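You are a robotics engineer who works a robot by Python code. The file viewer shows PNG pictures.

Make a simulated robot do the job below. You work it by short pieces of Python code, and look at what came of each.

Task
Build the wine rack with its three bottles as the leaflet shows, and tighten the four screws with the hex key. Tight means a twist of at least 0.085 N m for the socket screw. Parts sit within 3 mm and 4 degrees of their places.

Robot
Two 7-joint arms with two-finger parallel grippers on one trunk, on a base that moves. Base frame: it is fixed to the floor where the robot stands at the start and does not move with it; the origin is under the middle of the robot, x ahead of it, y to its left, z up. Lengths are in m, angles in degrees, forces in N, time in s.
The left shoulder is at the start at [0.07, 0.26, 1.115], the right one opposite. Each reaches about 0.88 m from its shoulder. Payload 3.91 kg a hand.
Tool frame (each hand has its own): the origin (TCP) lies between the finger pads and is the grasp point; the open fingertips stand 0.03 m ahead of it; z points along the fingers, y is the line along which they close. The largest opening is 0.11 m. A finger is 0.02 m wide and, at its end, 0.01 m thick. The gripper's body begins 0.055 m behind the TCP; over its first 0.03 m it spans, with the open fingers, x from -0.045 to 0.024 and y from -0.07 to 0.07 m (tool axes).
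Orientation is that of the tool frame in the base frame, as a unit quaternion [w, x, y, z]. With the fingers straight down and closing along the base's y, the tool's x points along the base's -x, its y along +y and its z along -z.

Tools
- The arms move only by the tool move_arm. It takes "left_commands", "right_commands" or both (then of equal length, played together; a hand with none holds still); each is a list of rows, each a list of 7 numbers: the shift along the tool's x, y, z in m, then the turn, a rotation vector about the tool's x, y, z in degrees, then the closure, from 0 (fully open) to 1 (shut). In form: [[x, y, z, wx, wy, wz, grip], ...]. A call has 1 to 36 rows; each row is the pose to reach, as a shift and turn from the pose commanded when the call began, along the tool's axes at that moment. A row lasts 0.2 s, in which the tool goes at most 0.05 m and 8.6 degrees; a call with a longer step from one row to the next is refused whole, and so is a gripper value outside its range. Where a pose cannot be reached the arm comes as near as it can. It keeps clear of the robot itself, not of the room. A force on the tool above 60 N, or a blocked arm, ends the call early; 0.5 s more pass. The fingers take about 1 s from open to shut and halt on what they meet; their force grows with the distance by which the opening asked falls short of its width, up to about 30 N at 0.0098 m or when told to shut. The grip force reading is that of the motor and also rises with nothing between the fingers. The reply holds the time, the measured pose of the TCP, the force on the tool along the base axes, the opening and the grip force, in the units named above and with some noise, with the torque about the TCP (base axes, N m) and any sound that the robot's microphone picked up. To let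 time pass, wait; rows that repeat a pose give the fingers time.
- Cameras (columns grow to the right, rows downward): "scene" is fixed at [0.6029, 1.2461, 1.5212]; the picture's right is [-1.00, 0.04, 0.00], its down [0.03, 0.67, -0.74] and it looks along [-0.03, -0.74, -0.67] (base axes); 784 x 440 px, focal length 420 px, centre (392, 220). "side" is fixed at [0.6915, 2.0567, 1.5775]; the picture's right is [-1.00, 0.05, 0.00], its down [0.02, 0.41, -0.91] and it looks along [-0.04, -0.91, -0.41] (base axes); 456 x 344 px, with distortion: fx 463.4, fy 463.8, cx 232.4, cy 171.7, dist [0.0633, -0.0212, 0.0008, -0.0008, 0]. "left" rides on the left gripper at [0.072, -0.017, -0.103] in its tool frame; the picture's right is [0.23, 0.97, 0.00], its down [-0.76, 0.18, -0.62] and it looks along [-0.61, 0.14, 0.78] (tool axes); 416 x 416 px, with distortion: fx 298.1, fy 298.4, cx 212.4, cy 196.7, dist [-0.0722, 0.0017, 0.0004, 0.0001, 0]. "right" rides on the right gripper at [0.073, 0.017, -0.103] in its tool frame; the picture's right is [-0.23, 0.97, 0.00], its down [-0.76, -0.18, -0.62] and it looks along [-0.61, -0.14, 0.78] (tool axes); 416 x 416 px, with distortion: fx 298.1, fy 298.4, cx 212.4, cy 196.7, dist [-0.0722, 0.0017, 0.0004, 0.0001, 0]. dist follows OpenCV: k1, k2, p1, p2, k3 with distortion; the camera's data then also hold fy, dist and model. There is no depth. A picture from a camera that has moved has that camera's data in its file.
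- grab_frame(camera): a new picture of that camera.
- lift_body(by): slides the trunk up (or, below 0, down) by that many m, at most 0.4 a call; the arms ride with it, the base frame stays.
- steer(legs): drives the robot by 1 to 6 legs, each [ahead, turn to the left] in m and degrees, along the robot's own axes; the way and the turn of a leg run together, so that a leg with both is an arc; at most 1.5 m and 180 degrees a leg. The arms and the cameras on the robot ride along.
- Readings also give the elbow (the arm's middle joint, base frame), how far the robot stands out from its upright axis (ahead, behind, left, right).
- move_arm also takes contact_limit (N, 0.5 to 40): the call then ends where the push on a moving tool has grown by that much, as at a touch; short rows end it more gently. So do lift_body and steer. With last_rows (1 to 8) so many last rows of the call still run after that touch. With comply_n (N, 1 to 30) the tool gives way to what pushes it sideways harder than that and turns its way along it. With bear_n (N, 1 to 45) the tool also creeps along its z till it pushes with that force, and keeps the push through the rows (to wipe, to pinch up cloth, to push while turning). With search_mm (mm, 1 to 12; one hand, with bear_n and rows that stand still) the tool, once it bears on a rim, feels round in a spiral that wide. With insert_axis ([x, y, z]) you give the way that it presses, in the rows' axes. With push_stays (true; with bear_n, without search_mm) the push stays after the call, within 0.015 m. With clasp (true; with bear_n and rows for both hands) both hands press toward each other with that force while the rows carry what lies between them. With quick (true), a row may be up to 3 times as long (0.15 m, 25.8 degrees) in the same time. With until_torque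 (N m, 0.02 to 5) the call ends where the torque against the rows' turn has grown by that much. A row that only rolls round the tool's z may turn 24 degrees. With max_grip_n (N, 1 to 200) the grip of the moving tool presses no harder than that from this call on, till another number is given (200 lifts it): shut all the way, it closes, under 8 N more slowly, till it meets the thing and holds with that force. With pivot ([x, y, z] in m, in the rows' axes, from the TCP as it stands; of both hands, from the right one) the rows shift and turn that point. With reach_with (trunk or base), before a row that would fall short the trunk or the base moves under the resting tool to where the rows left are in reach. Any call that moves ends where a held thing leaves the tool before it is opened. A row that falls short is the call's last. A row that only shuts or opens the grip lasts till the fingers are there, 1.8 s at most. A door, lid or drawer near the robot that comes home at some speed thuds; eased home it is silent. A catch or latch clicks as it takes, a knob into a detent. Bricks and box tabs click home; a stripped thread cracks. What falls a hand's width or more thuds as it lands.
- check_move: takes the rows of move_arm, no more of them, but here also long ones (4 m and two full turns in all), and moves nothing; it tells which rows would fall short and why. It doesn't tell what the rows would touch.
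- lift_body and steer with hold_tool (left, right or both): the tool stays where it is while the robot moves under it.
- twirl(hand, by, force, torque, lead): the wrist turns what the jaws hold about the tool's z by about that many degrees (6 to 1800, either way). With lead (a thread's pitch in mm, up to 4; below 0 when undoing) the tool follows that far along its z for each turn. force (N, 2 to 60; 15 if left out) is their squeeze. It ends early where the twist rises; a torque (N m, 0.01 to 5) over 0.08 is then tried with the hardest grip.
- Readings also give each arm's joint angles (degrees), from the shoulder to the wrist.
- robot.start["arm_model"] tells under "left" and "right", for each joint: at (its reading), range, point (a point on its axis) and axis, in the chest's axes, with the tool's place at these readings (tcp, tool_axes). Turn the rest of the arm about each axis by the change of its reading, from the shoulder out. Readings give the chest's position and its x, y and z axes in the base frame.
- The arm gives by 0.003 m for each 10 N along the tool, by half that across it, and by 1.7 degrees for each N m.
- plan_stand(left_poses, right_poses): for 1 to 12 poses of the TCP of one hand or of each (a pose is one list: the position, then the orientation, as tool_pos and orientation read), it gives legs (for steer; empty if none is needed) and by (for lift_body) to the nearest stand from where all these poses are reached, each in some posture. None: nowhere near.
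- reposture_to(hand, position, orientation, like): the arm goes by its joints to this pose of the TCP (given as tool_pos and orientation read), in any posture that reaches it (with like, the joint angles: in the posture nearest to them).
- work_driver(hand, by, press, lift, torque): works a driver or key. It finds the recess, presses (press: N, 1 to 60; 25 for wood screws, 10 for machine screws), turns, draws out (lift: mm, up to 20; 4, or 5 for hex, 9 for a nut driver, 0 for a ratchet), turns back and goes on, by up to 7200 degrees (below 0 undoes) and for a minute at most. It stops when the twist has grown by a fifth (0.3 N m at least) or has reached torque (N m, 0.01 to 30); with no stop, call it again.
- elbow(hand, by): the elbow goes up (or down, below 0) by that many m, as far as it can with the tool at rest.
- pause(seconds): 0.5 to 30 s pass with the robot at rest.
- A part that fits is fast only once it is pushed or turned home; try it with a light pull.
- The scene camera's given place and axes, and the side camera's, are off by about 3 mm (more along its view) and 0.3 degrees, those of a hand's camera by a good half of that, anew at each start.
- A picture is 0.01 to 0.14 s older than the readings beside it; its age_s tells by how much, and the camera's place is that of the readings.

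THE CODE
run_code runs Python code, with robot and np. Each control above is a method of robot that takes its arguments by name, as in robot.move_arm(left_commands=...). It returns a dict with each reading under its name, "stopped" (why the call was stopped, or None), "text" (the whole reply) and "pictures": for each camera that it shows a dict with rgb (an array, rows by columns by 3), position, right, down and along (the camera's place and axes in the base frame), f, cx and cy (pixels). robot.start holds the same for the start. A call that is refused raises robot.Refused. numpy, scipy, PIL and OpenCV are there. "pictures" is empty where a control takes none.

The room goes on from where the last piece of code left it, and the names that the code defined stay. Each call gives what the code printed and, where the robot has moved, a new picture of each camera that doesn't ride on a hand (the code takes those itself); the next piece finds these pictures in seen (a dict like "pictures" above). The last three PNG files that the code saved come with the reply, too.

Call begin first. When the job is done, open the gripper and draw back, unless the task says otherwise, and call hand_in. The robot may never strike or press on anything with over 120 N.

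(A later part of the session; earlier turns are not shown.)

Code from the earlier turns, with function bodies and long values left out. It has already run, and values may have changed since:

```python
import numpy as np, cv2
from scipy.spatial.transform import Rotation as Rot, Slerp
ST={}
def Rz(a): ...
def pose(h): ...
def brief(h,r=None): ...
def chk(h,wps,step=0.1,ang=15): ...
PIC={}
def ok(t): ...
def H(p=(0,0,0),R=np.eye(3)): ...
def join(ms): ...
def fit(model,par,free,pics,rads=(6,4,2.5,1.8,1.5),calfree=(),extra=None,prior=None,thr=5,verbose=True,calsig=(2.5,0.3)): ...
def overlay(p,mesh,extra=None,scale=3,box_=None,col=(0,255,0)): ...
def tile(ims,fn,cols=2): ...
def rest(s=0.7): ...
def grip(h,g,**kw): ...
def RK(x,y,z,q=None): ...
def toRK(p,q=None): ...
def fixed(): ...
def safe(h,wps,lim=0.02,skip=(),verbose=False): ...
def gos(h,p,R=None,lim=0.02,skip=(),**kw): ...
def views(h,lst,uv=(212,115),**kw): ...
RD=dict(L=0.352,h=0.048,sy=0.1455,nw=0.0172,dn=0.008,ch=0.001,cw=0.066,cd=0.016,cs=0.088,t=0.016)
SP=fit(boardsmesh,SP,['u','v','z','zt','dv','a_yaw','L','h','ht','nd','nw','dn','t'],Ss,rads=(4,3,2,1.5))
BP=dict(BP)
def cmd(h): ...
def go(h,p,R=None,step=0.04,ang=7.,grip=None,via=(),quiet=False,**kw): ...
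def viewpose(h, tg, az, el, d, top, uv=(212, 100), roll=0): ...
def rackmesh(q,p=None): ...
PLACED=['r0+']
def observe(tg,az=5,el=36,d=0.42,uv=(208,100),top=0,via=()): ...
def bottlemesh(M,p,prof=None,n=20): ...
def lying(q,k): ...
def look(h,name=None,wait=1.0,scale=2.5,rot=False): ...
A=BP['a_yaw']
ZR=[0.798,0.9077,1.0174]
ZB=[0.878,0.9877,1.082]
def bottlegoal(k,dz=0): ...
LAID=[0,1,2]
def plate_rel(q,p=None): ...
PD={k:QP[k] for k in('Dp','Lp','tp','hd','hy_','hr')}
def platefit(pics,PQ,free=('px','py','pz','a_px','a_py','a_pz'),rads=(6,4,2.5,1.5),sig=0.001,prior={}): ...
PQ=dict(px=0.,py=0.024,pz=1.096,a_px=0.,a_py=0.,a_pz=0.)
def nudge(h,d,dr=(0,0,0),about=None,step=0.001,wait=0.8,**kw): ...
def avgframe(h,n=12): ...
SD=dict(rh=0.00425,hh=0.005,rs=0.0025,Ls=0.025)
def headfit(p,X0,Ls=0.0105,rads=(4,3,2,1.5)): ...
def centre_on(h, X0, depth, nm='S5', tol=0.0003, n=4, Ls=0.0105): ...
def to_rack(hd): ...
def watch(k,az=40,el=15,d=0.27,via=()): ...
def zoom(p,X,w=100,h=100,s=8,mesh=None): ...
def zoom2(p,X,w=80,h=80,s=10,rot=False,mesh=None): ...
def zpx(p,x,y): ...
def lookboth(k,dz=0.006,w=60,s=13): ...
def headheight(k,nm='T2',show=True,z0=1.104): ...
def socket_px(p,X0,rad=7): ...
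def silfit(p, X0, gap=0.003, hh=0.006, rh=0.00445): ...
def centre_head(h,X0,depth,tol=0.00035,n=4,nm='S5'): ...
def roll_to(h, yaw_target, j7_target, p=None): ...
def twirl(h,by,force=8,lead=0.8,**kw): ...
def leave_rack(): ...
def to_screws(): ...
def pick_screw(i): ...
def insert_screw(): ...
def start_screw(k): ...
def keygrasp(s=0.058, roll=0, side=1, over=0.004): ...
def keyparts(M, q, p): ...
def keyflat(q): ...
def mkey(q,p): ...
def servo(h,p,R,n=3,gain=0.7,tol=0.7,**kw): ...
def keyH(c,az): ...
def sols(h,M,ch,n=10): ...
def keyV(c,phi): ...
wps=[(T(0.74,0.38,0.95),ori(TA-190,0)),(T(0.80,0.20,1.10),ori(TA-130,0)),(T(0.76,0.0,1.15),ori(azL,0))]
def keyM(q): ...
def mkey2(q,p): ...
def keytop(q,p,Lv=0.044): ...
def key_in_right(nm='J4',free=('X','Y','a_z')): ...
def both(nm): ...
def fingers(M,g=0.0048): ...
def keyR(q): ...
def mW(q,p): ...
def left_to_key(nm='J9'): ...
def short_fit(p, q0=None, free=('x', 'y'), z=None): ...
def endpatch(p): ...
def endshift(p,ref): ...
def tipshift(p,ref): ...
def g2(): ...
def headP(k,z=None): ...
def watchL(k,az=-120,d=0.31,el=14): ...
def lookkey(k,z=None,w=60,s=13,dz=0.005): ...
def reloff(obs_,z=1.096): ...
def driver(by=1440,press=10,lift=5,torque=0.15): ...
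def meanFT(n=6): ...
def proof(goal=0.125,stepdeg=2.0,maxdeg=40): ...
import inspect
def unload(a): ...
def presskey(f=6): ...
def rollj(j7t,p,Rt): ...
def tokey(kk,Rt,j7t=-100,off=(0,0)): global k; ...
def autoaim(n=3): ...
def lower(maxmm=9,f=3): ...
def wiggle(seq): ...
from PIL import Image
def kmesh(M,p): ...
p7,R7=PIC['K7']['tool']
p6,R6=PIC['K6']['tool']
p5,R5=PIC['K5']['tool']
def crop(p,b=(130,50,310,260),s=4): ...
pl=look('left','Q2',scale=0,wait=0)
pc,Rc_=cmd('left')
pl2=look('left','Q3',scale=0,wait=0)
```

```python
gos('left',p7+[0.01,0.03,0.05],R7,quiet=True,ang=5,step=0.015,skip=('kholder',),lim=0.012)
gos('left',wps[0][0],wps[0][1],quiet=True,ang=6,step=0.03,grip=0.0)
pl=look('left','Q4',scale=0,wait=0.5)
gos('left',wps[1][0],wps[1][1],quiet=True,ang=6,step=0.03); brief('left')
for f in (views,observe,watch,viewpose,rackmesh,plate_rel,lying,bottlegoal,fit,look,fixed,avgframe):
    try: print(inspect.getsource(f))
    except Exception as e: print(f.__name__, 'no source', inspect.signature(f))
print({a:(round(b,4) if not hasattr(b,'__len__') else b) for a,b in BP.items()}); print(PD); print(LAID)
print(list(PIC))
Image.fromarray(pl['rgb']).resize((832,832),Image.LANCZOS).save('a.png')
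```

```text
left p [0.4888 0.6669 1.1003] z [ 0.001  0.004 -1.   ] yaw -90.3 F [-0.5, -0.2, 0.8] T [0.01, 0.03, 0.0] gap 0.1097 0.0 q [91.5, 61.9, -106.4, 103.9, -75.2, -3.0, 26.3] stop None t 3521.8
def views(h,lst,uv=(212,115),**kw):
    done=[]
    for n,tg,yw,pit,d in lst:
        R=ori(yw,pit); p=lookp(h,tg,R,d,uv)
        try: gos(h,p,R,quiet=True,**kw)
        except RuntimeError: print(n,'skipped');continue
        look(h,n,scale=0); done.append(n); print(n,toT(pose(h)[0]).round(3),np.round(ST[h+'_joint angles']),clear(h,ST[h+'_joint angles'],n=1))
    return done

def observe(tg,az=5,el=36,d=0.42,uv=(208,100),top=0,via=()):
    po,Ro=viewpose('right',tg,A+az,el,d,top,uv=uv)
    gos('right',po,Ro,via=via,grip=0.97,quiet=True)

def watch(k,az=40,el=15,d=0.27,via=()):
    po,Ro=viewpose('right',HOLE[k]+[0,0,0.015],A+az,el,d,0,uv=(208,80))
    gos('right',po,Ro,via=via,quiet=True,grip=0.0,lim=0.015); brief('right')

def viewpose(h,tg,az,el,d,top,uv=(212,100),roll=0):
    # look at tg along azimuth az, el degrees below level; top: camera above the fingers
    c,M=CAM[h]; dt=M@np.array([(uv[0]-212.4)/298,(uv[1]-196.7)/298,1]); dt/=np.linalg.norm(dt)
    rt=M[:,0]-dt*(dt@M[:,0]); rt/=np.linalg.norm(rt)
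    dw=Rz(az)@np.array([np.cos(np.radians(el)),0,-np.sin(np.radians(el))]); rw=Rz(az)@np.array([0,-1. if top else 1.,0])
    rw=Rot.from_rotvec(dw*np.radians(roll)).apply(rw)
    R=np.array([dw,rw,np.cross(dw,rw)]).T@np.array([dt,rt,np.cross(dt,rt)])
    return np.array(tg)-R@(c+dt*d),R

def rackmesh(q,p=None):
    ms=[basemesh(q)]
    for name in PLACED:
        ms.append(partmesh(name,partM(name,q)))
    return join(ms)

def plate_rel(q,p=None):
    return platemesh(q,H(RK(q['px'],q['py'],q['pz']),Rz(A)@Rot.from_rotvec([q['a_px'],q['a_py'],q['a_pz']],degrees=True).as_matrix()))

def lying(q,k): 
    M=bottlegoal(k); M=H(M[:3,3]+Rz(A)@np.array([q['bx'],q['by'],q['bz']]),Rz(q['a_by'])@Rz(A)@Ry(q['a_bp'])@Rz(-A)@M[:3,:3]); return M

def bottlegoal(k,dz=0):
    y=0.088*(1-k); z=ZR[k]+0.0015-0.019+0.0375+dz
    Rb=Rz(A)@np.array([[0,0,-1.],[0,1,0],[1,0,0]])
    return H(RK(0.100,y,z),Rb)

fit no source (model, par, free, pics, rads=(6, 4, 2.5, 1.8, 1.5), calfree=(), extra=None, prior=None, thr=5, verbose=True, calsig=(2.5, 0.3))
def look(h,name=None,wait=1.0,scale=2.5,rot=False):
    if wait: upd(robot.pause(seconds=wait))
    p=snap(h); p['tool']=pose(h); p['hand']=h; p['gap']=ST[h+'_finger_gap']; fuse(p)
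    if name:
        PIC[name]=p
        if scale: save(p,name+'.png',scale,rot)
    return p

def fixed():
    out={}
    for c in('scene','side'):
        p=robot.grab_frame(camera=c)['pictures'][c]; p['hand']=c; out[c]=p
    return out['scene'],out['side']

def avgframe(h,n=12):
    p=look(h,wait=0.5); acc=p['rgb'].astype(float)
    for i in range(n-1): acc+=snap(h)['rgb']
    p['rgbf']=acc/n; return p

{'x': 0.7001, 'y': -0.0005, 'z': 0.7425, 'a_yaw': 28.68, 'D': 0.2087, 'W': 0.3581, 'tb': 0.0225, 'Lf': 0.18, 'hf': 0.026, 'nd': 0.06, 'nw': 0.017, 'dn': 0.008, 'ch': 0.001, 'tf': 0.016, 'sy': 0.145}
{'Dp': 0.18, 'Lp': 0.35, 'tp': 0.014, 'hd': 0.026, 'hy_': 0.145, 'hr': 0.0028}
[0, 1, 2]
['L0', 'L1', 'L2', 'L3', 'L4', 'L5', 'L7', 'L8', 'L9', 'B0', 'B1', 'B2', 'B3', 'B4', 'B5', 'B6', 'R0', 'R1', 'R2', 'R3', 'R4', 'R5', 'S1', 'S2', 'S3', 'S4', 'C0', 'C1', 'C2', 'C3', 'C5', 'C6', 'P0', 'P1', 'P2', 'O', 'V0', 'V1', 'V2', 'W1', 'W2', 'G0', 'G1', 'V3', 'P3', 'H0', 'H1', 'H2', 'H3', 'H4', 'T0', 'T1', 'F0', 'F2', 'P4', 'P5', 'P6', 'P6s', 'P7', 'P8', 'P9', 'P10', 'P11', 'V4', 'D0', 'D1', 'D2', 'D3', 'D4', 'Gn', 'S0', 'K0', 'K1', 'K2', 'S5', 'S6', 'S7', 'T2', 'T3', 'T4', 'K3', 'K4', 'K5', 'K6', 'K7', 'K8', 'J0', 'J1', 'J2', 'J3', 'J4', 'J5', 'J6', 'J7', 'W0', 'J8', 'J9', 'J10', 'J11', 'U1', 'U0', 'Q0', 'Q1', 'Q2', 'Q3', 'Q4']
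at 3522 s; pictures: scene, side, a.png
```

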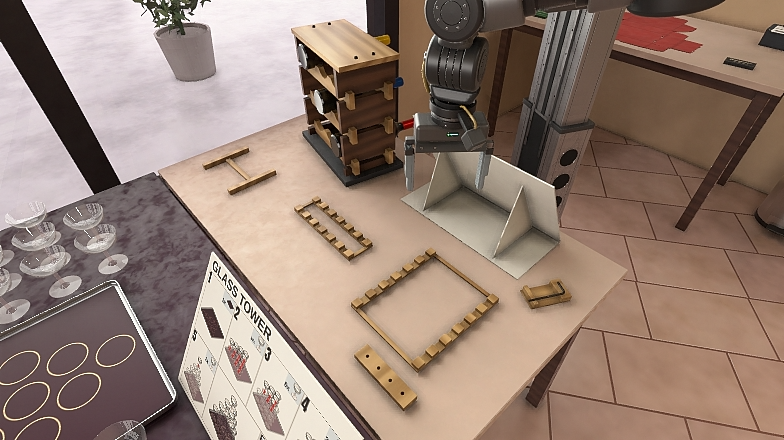

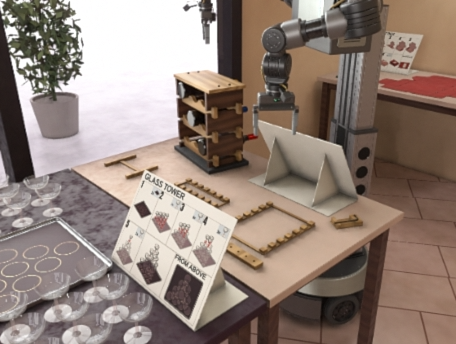

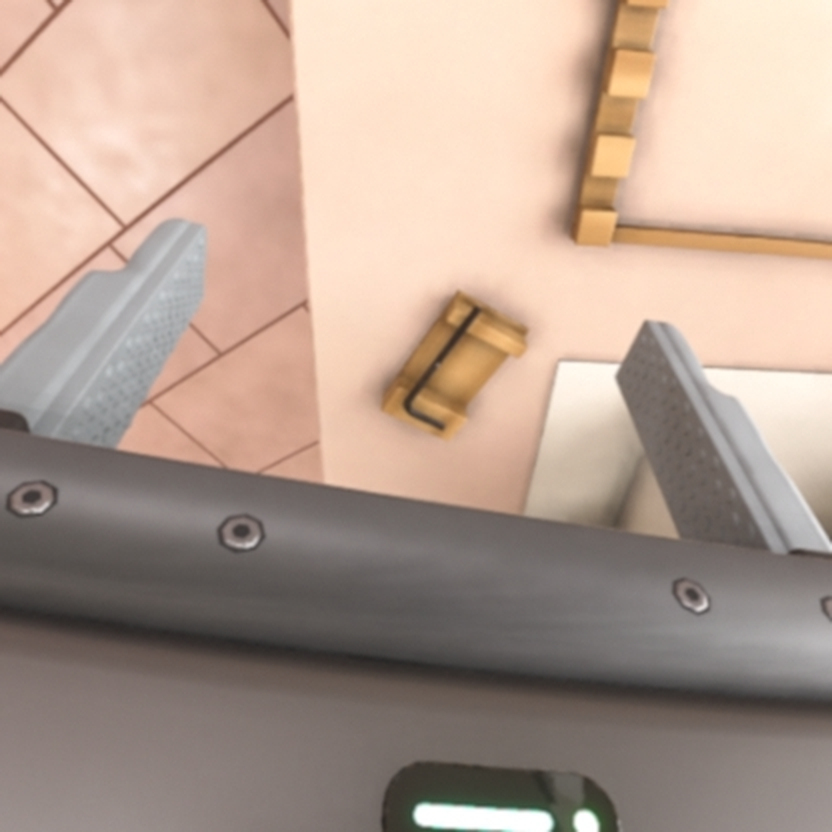

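```python
print(PLACED)
tg=RK(0,0,0.93)
def tryview(h,az,el,d,top,uv=(208,120),tg=tg):
    po,Ro=viewpose(h,tg,A+az,el,d,top,uv=uv)
    try:
        import io,contextlib
        with contextlib.redirect_stdout(io.StringIO()): w=safe(h,[(po,Ro)],0.03,())
        t=chk(h,[(po,Ro)],0.08,14)
        return (ok(t),round(w[0],3),toRK(po).round(2))
    except Exception as e: return (False,str(e)[:40])
for az in(-60,-90,-115,-140):
    for el,d in((15,0.55),(30,0.55)):
        for top in(0,1): print('L',az,el,d,top,tryview('left',az,el,d,top))
for az in(0,25,50,80):
    for el,d in((20,0.5),(35,0.52)):
        for top in(0,1): print('R',az,el,d,top,tryview('right',az,el,d,top))
```

```text
['r0+', 'r0-', 'b0-', 'b0+', 'r1+', 'r1-', 'b1-', 'b1+', 'r2+', 'r2-', 'b2-', 'b2+']
L -60 15 0.55 0 (False, 0.073, array([-0.2 ,  0.35,  1.06]))
L -60 15 0.55 1 (False, 0.033, array([-0.21,  0.36,  1.02]))
L -60 30 0.55 0 (False, 0.158, array([-0.18,  0.31,  1.16]))
L -60 30 0.55 1 (False, 0.058, array([-0.19,  0.33,  1.12]))
L -90 15 0.55 0 (True, 0.082, array([0.  , 0.4 , 1.06]))
L -90 15 0.55 1 (False, 'clear')
L -90 30 0.55 0 (True, 0.194, array([0.  , 0.36, 1.16]))
L -90 30 0.55 1 (True, 0.077, array([-0.  ,  0.38,  1.12]))
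L -115 15 0.55 0 (True, 0.214, array([0.17, 0.37, 1.06]))
L -115 15 0.55 1 (False, 0.13, array([0.17, 0.38, 1.02]))
L -115 30 0.55 0 (True, 0.208, array([0.15, 0.32, 1.16]))
L -115 30 0.55 1 (False, 0.182, array([0.16, 0.35, 1.12]))
L -140 15 0.55 0 (False, 0.152, array([0.31, 0.26, 1.06]))
L -140 15 0.55 1 (False, 0.173, array([0.32, 0.27, 1.02]))
L -140 30 0.55 0 (False, 0.216, array([0.27, 0.23, 1.16]))
L -140 30 0.55 1 (False, 0.198, array([0.29, 0.25, 1.12]))
R 0 20 0.5 0 (False, 0.127, array([-0.34,  0.  ,  1.08]))
R 0 20 0.5 1 (False, 0.055, array([-0.36, -0.  ,  1.03]))
R 0 35 0.52 0 (False, 0.193, array([-0.31,  0.  ,  1.18]))
R 0 35 0.52 1 (False, 0.137, array([-0.34, -0.  ,  1.14]))
R 25 20 0.5 0 (True, 0.145, array([-0.31, -0.14,  1.08]))
R 25 20 0.5 1 (False, 0.115, array([-0.33, -0.15,  1.03]))
R 25 35 0.52 0 (True, 0.185, array([-0.28, -0.13,  1.18]))
R 25 35 0.52 1 (False, 0.16, array([-0.31, -0.14,  1.14]))
R 50 20 0.5 0 (True, 0.125, array([-0.22, -0.26,  1.08]))
R 50 20 0.5 1 (True, 0.108, array([-0.23, -0.28,  1.03]))
R 50 35 0.52 0 (True, 0.17, array([-0.2 , -0.24,  1.18]))
R 50 35 0.52 1 (False, 0.102, array([-0.22, -0.26,  1.14]))
R 80 20 0.5 0 (False, 'clear')
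R 80 20 0.5 1 (False, 'clear')
R 80 35 0.52 0 (True, 0.075, array([-0.06, -0.3 ,  1.18]))
R 80 35 0.52 1 (False, 'clear')
at 3522 s; pictures: scene, side
```

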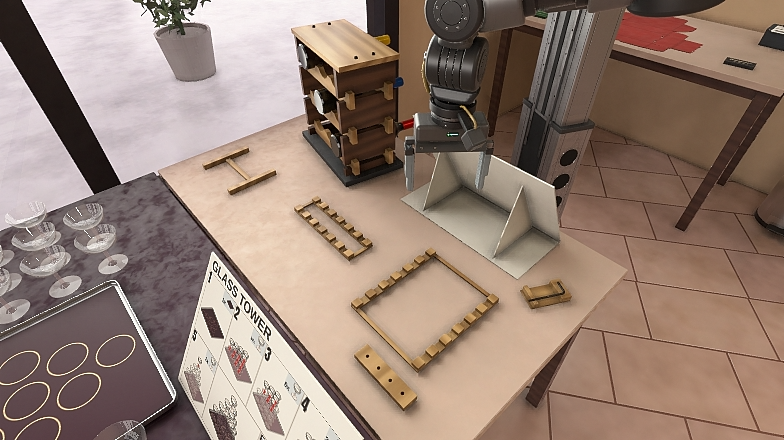

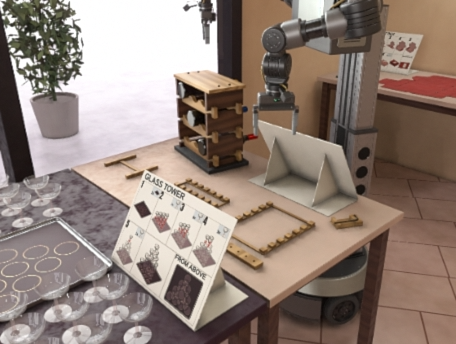

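```python
def shot(h,n,az,el,d,top=0,uv=(208,120),tg=tg,via=()):
    po,Ro=viewpose(h,tg,A+az,el,d,top,uv=uv)
    gos(h,po,Ro,quiet=True,lim=0.04,grip=0.0,via=via); rest(0.8); brief(h)
    return look(h,n,scale=0,wait=0.5)
fz=[]
fz.append(shot('left','Z0',-115,22,0.56))
fz.append(shot('left','Z1',-90,22,0.56))
fz.append(shot('right','Z2',50,30,0.54))
fz.append(shot('right','Z3',22,25,0.52))
tile([Image.fromarray(p['rgb']).crop((0,0,416,290)).resize((900,628),Image.LANCZOS) for p in fz],'a.png',2)
```

```text
left p [0.6761 0.394  1.1177] z [ 0.058 -0.684 -0.727] yaw -95.2 F [0.2, -0.3, -0.7] T [-0.04, 0.03, -0.03] gap 0.1097 0.1 q [80.9, 34.1, -94.8, 81.3, -51.1, 28.0, 29.0] stop None t 3525.0
left p [0.5149 0.3485 1.1175] z [ 0.347 -0.6   -0.721] yaw -70.2 F [0.5, -0.3, 0.2] T [0.0, -0.01, -0.03] gap 0.1097 0.1 q [66.7, 52.8, -88.4, 131.6, -40.1, -17.5, 62.6] stop None t 3528.3
right p [ 0.6291 -0.3392  1.1603] z [ 0.104  0.571 -0.815] yaw 90.2 F [0.2, 0.4, -0.7] T [-0.01, 0.01, 0.05] gap 0.1099 0.0 q [113.4, 101.3, -115.4, 101.0, -72.0, 26.7, 16.6] stop None t 3533.0
right p [ 0.4778 -0.2703  1.1164] z [ 0.407  0.511 -0.757] yaw 61.4 F [0.1, 0.6, -1.0] T [0.0, -0.02, 0.01] gap 0.1099 0.0 q [110.8, 137.7, -117.4, 137.8, -59.2, 4.1, 39.9] stop None t 3535.8
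at 3536 s; pictures: scene, side, a.png
```

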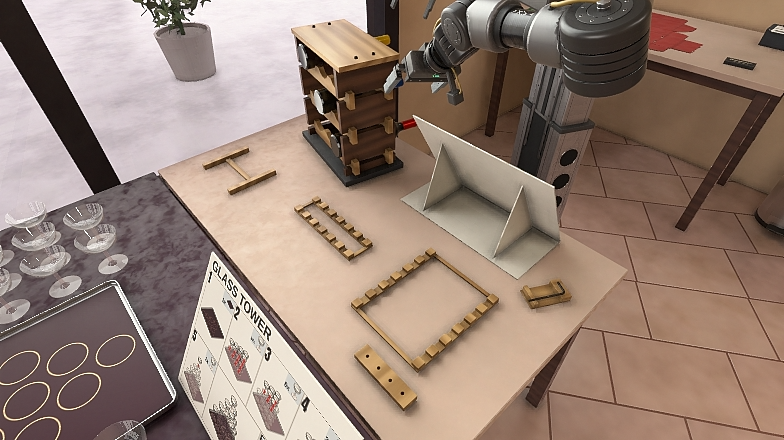

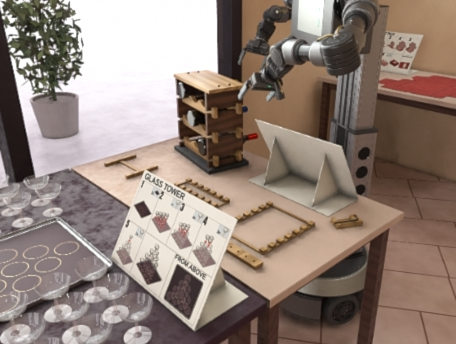

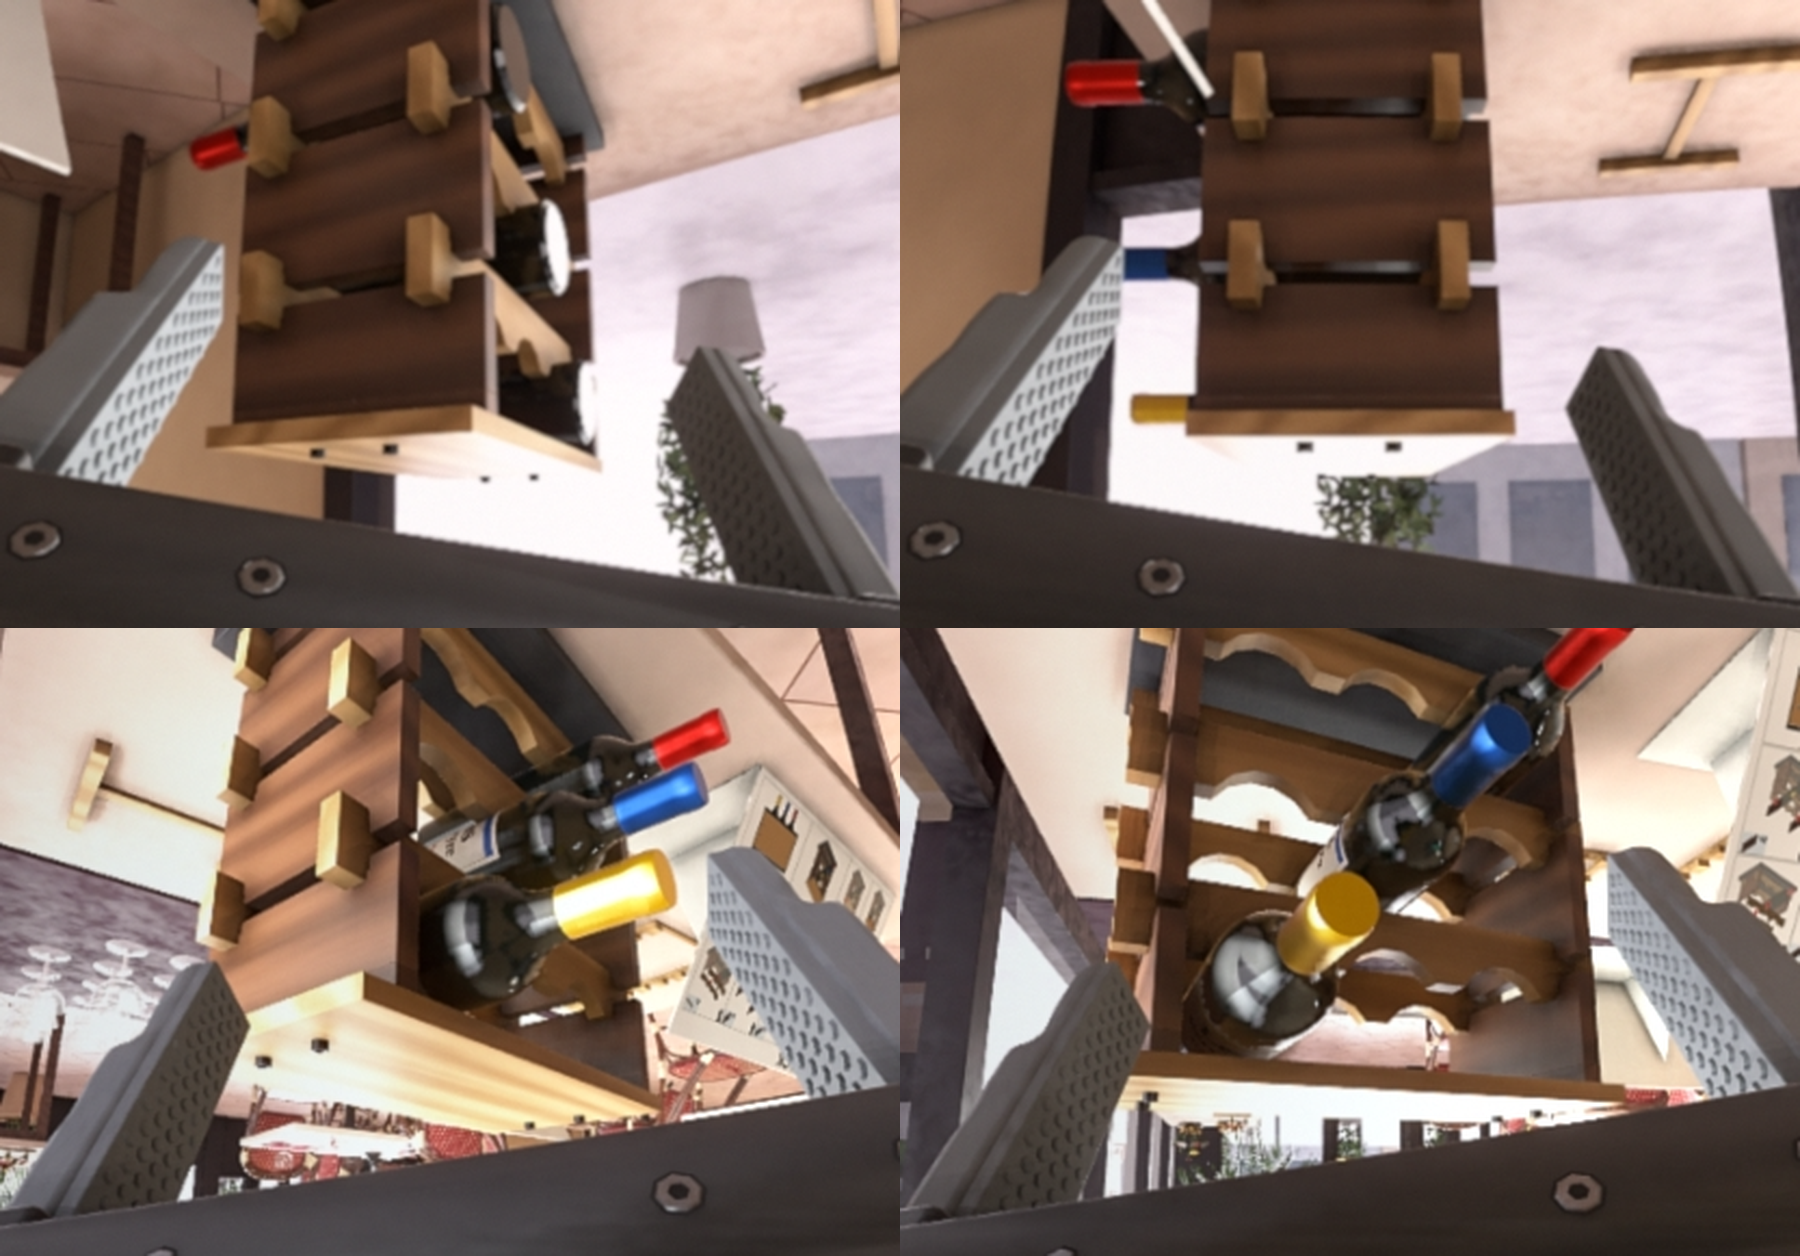

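```python
tg2=RK(0,0,0.88)
for h,n,az,el,d in(('right','Z4',25,33,0.60),('right','Z5',50,36,0.62),('left','Z6',-95,32,0.64),('left','Z7',-120,30,0.62)):
    try: fz.append(shot(h,n,az,el,d,uv=(208,112),tg=tg2))
    except RuntimeError as e: print(n,'skipped')
PQ0=dict(px=0.,py=0.,pz=1.096 if PQ.get('pz',0)>1.09 else PQ.get('pz',1.082),a_px=0.,a_py=0.,a_pz=0.); print(PQ,PQ0)
q,m=platefit(fz,PQ0,rads=(5,3,2,1.5),sig=0.002)
tile([overlay(p,m(q,p),scale=2.2,box_=(0,0,416,270)) for p in fz[4:]],'a.png',2)
```

```text
right p [ 0.473  -0.3091  1.1605] z [ 0.326  0.459 -0.827] yaw 65.3 F [0.0, -0.1, 0.3] T [0.01, 0.02, 0.0] gap 0.1099 0.0 q [100.7, 133.2, -101.2, 137.2, -64.9, 12.2, 43.5] stop None t 3538.1
right p [ 0.6231 -0.3767  1.1948] z [ 0.092  0.51  -0.855] yaw 90.6 F [-0.3, 0.7, -0.3] T [0.01, -0.03, 0.0] gap 0.1099 0.1 q [82.2, 101.2, -83.2, 98.5, -75.6, 29.8, 13.9] stop None t 3540.8
left p [0.5339 0.39   1.1779] z [ 0.246 -0.517 -0.82 ] yaw -76.5 F [-0.2, -0.3, 0.6] T [-0.03, 0.03, 0.02] gap 0.1097 0.0 q [83.2, 52.3, -87.4, 129.5, -55.6, -2.6, 70.6] stop None t 3543.7
left p [0.7126 0.416  1.1546] z [ 0.001 -0.598 -0.802] yaw -101.5 F [-0.9, -0.5, -0.3] T [0.0, 0.01, 0.01] gap 0.1097 0.0 q [89.9, 26.2, -101.1, 67.8, -59.9, 36.0, 19.9] stop None t 3547.2
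{'px': 0.0, 'py': 0.024, 'pz': 1.0958, 'a_px': 0.0, 'a_py': 0.0, 'a_pz': 0.0} {'px': 0.0, 'py': 0.0, 'pz': 1.096, 'a_px': 0.0, 'a_py': 0.0, 'a_pz': 0.0}
Traceback (most recent call last):
  File "code45", line 9, in rackmesh
    ms.append(partmesh(name,partM(name,q)))
              ~~~~~~~~^^^^^^^^^^^^^^^^^^^^
  File "code45", line 17, in partmesh
    def partmesh(name,M): return railmesh(RD,M) if name[0]=='r' else boardmesh(SD,M,name[1]=='2')
                                                                     ~~~~~~~~~^^^^^^^^^^^^^^^^^^^
  File "code104", line 8, in boardmesh
    m=_bm(q,M,top)
  File "code35", line 5, in boardmesh
    L=q['L']/2;h=q['ht'] if top else q['h']
      ~^^^^^
KeyError: 'L'
at 3548 s; pictures: scene, side
```

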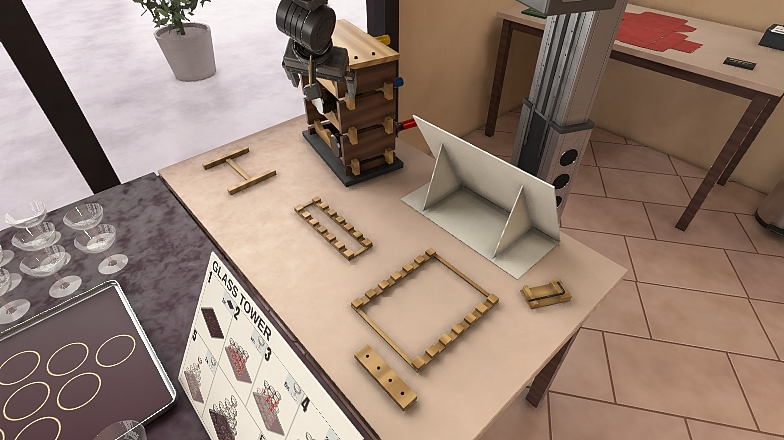

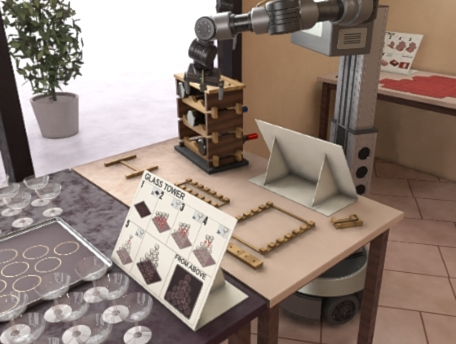

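```python
print(SD); print(RD)
for n,v in list(globals().items()):
    if isinstance(v,dict) and 'ht' in v: print(n,{a:round(float(b),5) for a,b in v.items() if np.isscalar(b) and not a.startswith(('cx','cy','cz','a_c'))})
```

```text
{'rh': 0.00425, 'hh': 0.005, 'rs': 0.0025, 'Ls': 0.025}
{'L': 0.35, 'h': 0.0455, 'sy': 0.145, 'nw': 0.017, 'dn': 0.008, 'ch': 0.001, 'cw': 0.0667, 'cd': 0.019, 'cs': 0.088, 't': 0.016}
SP {'L': 0.18, 'h': 0.095, 'ht': 0.08, 'nd': 0.06, 'nw': 0.017, 'dn': 0.008, 'ch': 0.001, 't': 0.016, 'u': 0.81554, 'v': -0.1737, 'dv': 0.04, 'z': 0.824, 'zt': 0.8088, 'a_yaw': -0.58, 'hd': 0.026, 'hr': 0.003}
at 3548 s; pictures: none, as the robot has not moved
```

```python
SCREW=SD; SD=dict(SP)
print(ZR,ZB)
q,m=platefit(fz,PQ0,rads=(5,3,2,1.5),sig=0.002)
tile([overlay(p,m(q,p),scale=2.2,box_=(0,0,416,270)) for p in fz[4:]],'a.png',2)
```

```text
[0.798, 0.9077, 1.0174] [0.878, 0.9877, 1.082]
px=0.03 py=0.78 pz=1095.94 a_px=-0.02 a_py=-0.16 a_pz=-0.34
pic shifts [[0.9, -0.3, -0.1, -0.33], [-0.4, -0.2, 0.7, -0.65], [-0.2, 0.8, 0.7, -0.44], [-0.6, -0.3, 0.4, -0.53], [0.1, 0.6, 0.5, -0.52], [1.1, -0.5, 0.1, -0.52], [0.1, 1.0, 1.0, -0.31], [0.0, -0.1, 0.0, -0.33]]
Traceback (most recent call last):
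  File "code302", line 4, in <module>
    tile([overlay(p,m(q,p),scale=2.2,box_=(0,0,416,270)) for p in fz[4:]],'a.png',2)
          ~~~~~~~^^^^^^^^^^^^^^^^^^^^^^^^^^^^^^^^^^^^^^^
TypeError: crop() takes from 1 to 3 positional arguments but 5 were given
at 3548 s; pictures: none, as the robot has not moved
```

```python
def ov(p,mesh,s=2):
    return overlay(p,mesh,scale=s,box_=(0,0,416,270))
def crop(p,x0,y0,x1,y1):
    c=dict(p); c['rgb']=p['rgb'][y0:y1,x0:x1]; c['cx']=p['cx']-x0; c['cy']=p['cy']-y0; return c
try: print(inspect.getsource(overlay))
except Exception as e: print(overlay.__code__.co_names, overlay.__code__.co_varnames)
def fullmesh(q): return join([rackmesh(q),plate_rel(q)])
more=dict(PD,**PQ0)
for i,p in enumerate(fz): p['idx']=i
def mm(q,p):
    i=p['idx']
    V,E,F=join([rackmesh(q),plate_rel(q)]+[bottlemesh(H(Rz(A)@np.array([q['bx%d'%j],q['by%d'%j],q['bz%d'%j]]))@bottlegoal(j),p) for j in LAID]); c=RK(0,0,0.9)
    Rr=Rot.from_rotvec([q['a_cx%d'%i],q['a_cy%d'%i],q['a_cz%d'%i]],degrees=True).as_matrix()
    return (V-c)@Rr.T+c+np.array([q['cx%d'%i],q['cy%d'%i],q['cz%d'%i]]),E,F
mm.perpic=True
q2=dict(BP,**more); fr=[]; prr={}
for i in range(len(fz)):
    for kk in('cx','cy','cz','a_cx','a_cy','a_cz'): q2[kk+str(i)]=q[kk+str(i)]; fr.append(kk+str(i)); prr[kk+str(i)]=0.3 if kk[0]=='a' else 0.002
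for j in LAID:
    for kk in('bx','by','bz'): q2[kk+str(j)]=0.; fr.append(kk+str(j))
for n in PLACED:
    for kk in('x','y','z','a_z'): q2[kk+n]=0.; fr.append(kk+n); prr[kk+n]=1.0 if kk[0]=='a' else 0.002
fr+=['px','py','pz','a_pz']
import time; t0=time.time()
q2=fit(mm,q2,fr,fz,rads=(3,1.8),extra=None,prior=prr,verbose=False); print(time.time()-t0)
for n in PLACED: print(n,[round(q2[kk+n]*(1 if kk[0]=='a' else 1000),2) for kk in('x','y','z','a_z')])
for j in LAID: print('bottle',j,[round(q2[kk+str(j)]*1000,2) for kk in('bx','by','bz')])
print('plate',[round(q2[kk]*(1 if kk[0]=='a' else 1000),2) for kk in('px','py','pz','a_pz')])
print([round(q2['a_cz%d'%i],2) for i in range(len(fz))])
```

```text
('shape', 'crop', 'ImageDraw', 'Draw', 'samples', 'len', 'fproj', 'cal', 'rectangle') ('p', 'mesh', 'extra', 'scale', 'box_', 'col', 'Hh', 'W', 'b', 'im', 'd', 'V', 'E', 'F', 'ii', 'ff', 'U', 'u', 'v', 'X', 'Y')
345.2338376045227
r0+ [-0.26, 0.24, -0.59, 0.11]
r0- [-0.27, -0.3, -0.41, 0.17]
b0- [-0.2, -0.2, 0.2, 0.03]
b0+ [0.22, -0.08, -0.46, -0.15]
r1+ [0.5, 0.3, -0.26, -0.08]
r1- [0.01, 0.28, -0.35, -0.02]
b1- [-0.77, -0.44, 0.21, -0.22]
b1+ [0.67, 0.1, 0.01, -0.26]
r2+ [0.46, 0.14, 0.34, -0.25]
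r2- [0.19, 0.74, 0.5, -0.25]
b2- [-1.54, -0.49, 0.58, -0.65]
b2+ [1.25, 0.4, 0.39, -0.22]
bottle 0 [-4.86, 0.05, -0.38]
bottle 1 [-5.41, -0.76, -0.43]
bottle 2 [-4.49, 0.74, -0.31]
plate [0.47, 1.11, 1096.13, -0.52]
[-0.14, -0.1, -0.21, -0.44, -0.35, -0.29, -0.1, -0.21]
at 3548 s; pictures: none, as the robot has not moved
```

```python
import dis,io
s=io.StringIO(); dis.dis(overlay,file=s); L_=s.getvalue().split('\n'); i0=[i for i,l in enumerate(L_) if 'crop' in l][0]; print('\n'.join(L_[i0-1:i0+16]))
import linecache
src={kk:''.join(v[2]) for kk,v in linecache.cache.items() if kk.startswith('code') and len(v)>2}
print(len(src),sorted(src,key=lambda x:int(x[4:]))[:5])
for kk in sorted(src,key=lambda x:int(x[4:])):
    for l in src[kk].split('\n'):
        if 'def crop' in l or 'bottlegoal' in l or 'checkbottle' in l: print(kk,l[:260])
```

```text
138           LOAD_GLOBAL              3 (crop + NULL)
              LOAD_FAST_LOAD_FAST      8 (p, b)
              LOAD_CONST               0 (None)
              LOAD_FAST                3 (scale)
              LOAD_CONST               5 (0)
              CALL                     5
              STORE_FAST               9 (im)
              LOAD_GLOBAL              4 (ImageDraw)
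              LOAD_ATTR                7 (Draw + NULL|self)
              LOAD_FAST                9 (im)
              CALL                     1
              STORE_FAST              10 (d)

139           LOAD_FAST                1 (mesh)
              UNPACK_SEQUENCE          3
              STORE_FAST_STORE_FAST  188 (V, E)
305 ['code0', 'code1', 'code2', 'code3', 'code4']
code2 def crop(p,box,name,scale=4,grid=20,pts=None):
code53 def bottlegoal(k,dz=0):
code53 X=bottlegoal(0)@np.linalg.inv(G); pp,Rp=X[:3,3],X[:3,:3]; print(toRK(pp),Rp,ori(A,20))
code57 X=bottlegoal(0)@np.linalg.inv(GB); pp,Rp=X[:3,3],X[:3,:3]; print(toRK(pp))
code59     M=bottlegoal(k); M=H(M[:3,3]+Rz(A)@np.array([q['bx'],q['by'],q['bz']]),Rz(q['a_by'])@Rz(A)@Ry(q['a_bp'])@Rz(-A)@M[:3,:3]); return M
code59     M=H(*pose(h))@GB; G=bottlegoal(k); d=toRK(M[:3,3])-toRK(G[:3,3]); ax=Rz(A).T@M[:3,2]
code60 def checkbottle(k,pics):
code60 q=checkbottle(0,[O])
code61     return join([bottlemesh(bottlegoal(k),p) for k in LAID])
code61         M=bottlegoal(k); obottle('laid%d'%k,M[:3,3],M[:3,2])
code83         M=bottlegoal(k); obottle('laid%d'%k,M[:3,3],M[:3,2])
code85 def bottlegoal(k,dz=0):
code85 X=bottlegoal(1)@np.linalg.inv(GB); pp,Rp=X[:3,3],X[:3,:3]; print(toRK(pp))
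code86     M=H(*fpose(h))@GB; G=bottlegoal(k); d=toRK(M[:3,3])-toRK(G[:3,3]); ax=Rz(A).T@M[:3,2]
code87 def checkbottle(k,pics):
code87         return join([rackmesh(q)]+[bottlemesh(H(np.array([q['x']-BP['x'],q['y']-BP['y'],0]))@(lying(q,k) if j==k else bottlegoal(j)),p) for j in LAID])
code87 q=checkbottle(1,[PIC['V3']])
code102 X=bottlegoal(2)@np.linalg.inv(GB); pp,Rp=X[:3,3],X[:3,:3]; print(toRK(pp))
code103 q=checkbottle(2,[PIC['V3']])
code147 print(toRK(bottlegoal(2)[:3,3]))
code287 for f in (left_to_key,keygrasp,keyV,turn_to,park_left,park_right,safe,base,lift,relcheck,checkbottle,rackplate,platefit):
code294 def crop(p,b=(130,50,310,260),s=4): return Image.fromarray(p['rgb']).crop(b).resize(((b[2]-b[0])*s,(b[3]-b[1])*s),Image.LANCZOS)
code297 for f in (views,observe,watch,viewpose,rackmesh,plate_rel,lying,bottlegoal,fit,look,fixed,avgframe):
code303 def crop(p,x0,y0,x1,y1):
code303     V,E,F=join([rackmesh(q),plate_rel(q)]+[bottlemesh(H(Rz(A)@np.array([q['bx%d'%j],q['by%d'%j],q['bz%d'%j]]))@bottlegoal(j),p) for j in LAID]); c=RK(0,0,0.9)
code304         if 'def crop' in l or 'bottlegoal' in l or 'checkbottle' in l: print(kk,l[:260])
at 3548 s; pictures: none, as the robot has not moved
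```

```python
import ast
t_=ast.parse(src['code2'])
for nd in t_.body:
    if isinstance(nd,ast.FunctionDef) and nd.name=='crop': exec(compile(ast.Module([nd],[]),'code2','exec'),globals())
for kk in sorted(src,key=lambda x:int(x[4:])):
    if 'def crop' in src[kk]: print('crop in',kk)
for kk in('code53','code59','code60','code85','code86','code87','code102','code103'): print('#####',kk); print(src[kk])
```

```text
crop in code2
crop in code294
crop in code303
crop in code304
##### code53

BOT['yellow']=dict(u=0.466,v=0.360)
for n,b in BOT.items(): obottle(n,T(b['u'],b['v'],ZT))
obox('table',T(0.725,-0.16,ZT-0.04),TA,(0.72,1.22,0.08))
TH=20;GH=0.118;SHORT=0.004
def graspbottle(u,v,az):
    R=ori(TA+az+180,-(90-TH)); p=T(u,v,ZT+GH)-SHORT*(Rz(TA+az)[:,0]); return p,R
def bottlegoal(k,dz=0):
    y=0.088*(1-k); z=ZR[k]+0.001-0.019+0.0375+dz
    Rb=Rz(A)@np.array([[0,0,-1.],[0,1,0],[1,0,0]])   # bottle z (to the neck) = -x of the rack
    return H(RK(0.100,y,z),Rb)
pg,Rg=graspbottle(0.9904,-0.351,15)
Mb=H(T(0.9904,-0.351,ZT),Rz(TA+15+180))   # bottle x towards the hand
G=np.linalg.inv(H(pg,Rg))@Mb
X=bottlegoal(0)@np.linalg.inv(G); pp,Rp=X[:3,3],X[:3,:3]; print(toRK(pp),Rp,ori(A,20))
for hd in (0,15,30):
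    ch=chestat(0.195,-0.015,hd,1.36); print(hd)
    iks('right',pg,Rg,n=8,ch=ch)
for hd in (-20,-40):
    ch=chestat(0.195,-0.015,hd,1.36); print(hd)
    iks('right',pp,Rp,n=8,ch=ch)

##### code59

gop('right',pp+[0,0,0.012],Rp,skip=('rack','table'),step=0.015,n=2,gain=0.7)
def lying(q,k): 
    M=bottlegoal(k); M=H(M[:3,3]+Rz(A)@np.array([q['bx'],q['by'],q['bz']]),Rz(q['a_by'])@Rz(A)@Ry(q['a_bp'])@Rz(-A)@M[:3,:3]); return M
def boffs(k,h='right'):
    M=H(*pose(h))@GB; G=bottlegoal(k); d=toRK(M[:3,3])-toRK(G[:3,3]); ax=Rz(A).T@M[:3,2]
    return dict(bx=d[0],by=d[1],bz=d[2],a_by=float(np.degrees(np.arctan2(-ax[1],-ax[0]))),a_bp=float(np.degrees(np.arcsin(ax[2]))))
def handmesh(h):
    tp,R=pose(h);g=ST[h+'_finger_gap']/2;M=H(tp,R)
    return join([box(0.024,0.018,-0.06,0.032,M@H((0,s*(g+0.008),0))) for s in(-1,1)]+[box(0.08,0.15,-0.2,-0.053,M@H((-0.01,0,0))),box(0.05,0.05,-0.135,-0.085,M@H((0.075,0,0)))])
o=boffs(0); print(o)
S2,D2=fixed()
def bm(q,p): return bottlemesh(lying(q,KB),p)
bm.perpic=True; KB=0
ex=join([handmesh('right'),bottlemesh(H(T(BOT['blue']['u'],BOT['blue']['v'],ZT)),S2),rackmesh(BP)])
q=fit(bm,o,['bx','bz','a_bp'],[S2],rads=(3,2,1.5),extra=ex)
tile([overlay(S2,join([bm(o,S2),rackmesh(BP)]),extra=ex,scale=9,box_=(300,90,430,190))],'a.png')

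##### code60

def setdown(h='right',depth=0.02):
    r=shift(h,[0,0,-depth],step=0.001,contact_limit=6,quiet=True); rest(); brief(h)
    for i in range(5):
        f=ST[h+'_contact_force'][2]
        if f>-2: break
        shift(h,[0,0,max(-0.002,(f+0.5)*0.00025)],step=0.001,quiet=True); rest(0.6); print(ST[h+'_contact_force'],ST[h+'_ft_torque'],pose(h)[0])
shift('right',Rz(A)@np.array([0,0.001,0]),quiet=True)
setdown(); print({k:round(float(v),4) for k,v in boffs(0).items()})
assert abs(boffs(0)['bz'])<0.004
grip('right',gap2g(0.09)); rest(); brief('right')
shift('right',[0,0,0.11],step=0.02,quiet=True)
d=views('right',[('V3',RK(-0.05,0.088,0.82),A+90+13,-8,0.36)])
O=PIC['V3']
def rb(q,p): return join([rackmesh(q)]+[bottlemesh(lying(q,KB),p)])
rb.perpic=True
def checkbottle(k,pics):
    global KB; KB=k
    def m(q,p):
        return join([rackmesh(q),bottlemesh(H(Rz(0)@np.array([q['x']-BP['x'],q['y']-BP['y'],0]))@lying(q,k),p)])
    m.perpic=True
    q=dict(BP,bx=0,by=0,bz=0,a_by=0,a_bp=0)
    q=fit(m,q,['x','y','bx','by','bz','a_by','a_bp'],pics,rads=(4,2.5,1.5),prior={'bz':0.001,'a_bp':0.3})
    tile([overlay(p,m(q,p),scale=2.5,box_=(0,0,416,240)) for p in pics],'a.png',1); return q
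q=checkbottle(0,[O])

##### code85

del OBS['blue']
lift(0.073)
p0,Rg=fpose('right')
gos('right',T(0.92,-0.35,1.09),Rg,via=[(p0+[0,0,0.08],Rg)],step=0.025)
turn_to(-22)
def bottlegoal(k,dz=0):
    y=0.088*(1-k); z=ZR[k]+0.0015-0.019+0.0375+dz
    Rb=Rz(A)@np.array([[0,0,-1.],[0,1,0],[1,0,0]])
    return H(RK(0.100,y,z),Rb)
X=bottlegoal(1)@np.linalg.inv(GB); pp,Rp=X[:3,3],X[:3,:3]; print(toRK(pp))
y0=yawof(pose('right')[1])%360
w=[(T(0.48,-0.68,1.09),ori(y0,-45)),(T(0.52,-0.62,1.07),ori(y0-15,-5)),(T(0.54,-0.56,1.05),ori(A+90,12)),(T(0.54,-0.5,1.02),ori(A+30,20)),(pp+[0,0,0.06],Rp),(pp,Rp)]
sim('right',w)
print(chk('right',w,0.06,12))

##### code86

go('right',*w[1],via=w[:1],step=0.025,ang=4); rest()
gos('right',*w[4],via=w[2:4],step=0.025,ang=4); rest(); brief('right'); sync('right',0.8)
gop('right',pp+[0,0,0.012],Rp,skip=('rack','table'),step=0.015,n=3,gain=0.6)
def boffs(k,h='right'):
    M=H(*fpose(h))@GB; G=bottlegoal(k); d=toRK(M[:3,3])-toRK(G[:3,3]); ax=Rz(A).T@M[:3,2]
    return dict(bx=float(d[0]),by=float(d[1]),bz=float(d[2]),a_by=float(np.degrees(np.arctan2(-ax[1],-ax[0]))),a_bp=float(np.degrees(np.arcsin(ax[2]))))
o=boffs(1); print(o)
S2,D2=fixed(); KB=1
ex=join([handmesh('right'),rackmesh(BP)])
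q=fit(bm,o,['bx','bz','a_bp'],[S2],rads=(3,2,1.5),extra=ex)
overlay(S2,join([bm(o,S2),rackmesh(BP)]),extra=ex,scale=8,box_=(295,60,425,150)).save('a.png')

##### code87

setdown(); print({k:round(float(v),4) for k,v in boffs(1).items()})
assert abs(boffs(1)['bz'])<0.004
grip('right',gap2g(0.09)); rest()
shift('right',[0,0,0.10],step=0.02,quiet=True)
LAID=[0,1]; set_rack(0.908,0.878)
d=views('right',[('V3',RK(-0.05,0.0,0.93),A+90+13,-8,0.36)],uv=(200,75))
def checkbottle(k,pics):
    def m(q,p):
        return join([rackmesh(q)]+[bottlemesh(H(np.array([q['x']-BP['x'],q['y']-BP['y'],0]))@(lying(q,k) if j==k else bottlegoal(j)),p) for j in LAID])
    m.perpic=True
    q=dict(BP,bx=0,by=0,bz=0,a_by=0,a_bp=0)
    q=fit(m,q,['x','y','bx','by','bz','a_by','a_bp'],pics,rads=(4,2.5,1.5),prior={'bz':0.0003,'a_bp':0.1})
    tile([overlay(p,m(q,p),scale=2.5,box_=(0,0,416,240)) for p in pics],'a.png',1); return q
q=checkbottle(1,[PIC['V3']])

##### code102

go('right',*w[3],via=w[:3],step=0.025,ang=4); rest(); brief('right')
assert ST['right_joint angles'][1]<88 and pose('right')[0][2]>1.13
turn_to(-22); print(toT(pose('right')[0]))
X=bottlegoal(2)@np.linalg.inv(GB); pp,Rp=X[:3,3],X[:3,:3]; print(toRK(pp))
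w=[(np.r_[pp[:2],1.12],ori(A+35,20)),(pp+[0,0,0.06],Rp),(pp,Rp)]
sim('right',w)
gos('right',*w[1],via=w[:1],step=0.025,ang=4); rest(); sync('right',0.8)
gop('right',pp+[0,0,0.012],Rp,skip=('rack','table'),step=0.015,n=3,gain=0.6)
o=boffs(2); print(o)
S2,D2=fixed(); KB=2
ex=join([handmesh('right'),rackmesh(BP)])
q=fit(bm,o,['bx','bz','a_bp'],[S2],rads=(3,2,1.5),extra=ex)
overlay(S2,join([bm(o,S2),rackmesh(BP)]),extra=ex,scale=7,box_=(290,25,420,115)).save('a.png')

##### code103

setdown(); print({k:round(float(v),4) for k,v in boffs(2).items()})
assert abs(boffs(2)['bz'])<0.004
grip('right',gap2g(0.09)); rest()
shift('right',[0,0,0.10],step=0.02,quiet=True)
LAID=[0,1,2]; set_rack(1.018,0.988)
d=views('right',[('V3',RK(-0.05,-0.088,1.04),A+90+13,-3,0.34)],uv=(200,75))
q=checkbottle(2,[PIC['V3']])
at 3548 s; pictures: none, as the robot has not moved
```

```python
for kk in sorted(src,key=lambda x:int(x[4:])):
    for l in src[kk].split('\n'):
        if 'def bottlemesh' in l: print(kk)
print(src[[kk for kk in sorted(src,key=lambda x:int(x[4:])) if 'def bottlemesh' in src[kk]][-1]] if False else '')
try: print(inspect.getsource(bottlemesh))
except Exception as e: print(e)
def ms(p,q=None,plate=True,placed=None):
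    global PLACED
    old=PLACED; PLACED=placed or PLACED
    M=join([rackmesh(BP)]+([plate_rel(dict(BP,**PD,**PQ0))] if plate else [])+[bottlemesh(bottlegoal(j),p) for j in LAID]); PLACED=old; return M
pv=PIC['V3']
tile([overlay(pv,ms(pv,plate=False,placed=PLACED[:10]),scale=4,box_=(0,0,416,250))],'a.png')
p=PIC['Z1']; tile([overlay(p,mm(q2,p) if False else ms(p),scale=5,box_=(40,0,330,240))],'b.png')
p=PIC['Z5']; tile([overlay(p,ms(p),scale=5,box_=(60,0,360,240))],'c.png')
```

```text
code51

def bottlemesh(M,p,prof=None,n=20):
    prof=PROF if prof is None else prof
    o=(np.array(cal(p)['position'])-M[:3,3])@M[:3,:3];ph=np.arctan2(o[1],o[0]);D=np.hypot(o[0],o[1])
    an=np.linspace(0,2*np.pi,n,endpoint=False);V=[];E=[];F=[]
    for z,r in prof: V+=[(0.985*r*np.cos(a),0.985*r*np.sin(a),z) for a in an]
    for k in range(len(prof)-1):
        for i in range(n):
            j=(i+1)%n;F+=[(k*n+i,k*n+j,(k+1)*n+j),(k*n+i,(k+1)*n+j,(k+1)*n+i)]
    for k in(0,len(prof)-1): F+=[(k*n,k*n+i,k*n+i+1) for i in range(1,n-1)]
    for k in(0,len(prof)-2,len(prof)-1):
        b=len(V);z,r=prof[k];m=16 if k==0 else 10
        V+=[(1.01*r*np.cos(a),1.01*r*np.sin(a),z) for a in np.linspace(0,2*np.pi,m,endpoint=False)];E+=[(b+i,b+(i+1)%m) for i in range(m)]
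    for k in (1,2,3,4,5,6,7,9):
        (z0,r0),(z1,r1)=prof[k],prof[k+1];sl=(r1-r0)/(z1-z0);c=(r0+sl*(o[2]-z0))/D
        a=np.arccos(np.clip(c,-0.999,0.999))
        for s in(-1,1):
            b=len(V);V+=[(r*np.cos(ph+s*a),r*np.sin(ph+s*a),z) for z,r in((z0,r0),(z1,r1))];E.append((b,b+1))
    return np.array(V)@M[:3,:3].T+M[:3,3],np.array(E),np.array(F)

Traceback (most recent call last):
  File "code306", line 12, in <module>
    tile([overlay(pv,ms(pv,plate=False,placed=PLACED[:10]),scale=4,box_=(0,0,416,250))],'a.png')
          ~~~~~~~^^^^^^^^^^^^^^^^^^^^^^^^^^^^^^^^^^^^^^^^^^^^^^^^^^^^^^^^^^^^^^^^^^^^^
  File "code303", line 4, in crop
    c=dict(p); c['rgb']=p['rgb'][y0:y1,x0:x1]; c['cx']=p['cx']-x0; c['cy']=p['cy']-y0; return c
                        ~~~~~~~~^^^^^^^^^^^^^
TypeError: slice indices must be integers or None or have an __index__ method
at 3548 s; pictures: none, as the robot has not moved
```

```python
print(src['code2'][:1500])
def crop(p,box,name=None,scale=4,grid=0,pts=None):
    im=Image.fromarray(p['rgb']).crop(box); im=im.resize((int(im.width*scale),int(im.height*scale)),Image.LANCZOS)
    if name: im.save(name)
    return im
pv=PIC['V3']
tile([overlay(pv,ms(pv,plate=False,placed=PLACED[:10]),scale=4,box_=(0,0,416,250))],'a.png')
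p=PIC['Z1']; tile([overlay(p,ms(p),scale=5,box_=(40,0,330,240))],'b.png')
p=PIC['Z5']; tile([overlay(p,ms(p),scale=5,box_=(60,0,360,240))],'c.png')
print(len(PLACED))
```

```text
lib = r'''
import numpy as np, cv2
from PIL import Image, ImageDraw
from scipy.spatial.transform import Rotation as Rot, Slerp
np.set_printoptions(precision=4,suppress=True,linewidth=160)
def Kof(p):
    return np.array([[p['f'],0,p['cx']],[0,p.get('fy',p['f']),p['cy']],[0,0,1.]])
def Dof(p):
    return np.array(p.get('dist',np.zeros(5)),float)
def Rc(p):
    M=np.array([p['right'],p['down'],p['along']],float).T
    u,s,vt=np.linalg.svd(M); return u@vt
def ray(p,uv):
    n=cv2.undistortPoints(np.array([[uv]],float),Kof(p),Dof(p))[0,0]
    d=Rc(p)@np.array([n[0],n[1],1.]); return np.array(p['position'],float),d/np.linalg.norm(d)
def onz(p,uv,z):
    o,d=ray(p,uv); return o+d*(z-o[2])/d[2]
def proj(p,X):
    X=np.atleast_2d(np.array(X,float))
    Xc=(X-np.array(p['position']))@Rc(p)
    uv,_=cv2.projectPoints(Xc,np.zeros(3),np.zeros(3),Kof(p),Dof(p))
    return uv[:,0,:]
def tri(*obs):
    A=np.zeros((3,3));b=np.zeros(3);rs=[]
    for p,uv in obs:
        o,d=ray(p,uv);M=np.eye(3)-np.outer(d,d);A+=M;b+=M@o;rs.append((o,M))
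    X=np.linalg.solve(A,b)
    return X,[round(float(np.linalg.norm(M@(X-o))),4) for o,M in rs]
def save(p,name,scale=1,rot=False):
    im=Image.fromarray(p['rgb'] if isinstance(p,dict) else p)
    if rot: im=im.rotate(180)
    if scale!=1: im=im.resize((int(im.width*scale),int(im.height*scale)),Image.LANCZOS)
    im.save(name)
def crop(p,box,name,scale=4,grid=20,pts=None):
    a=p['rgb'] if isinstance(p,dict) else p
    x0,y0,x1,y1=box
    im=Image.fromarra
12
at 3548 s; pictures: a.png, b.png, c.png
```

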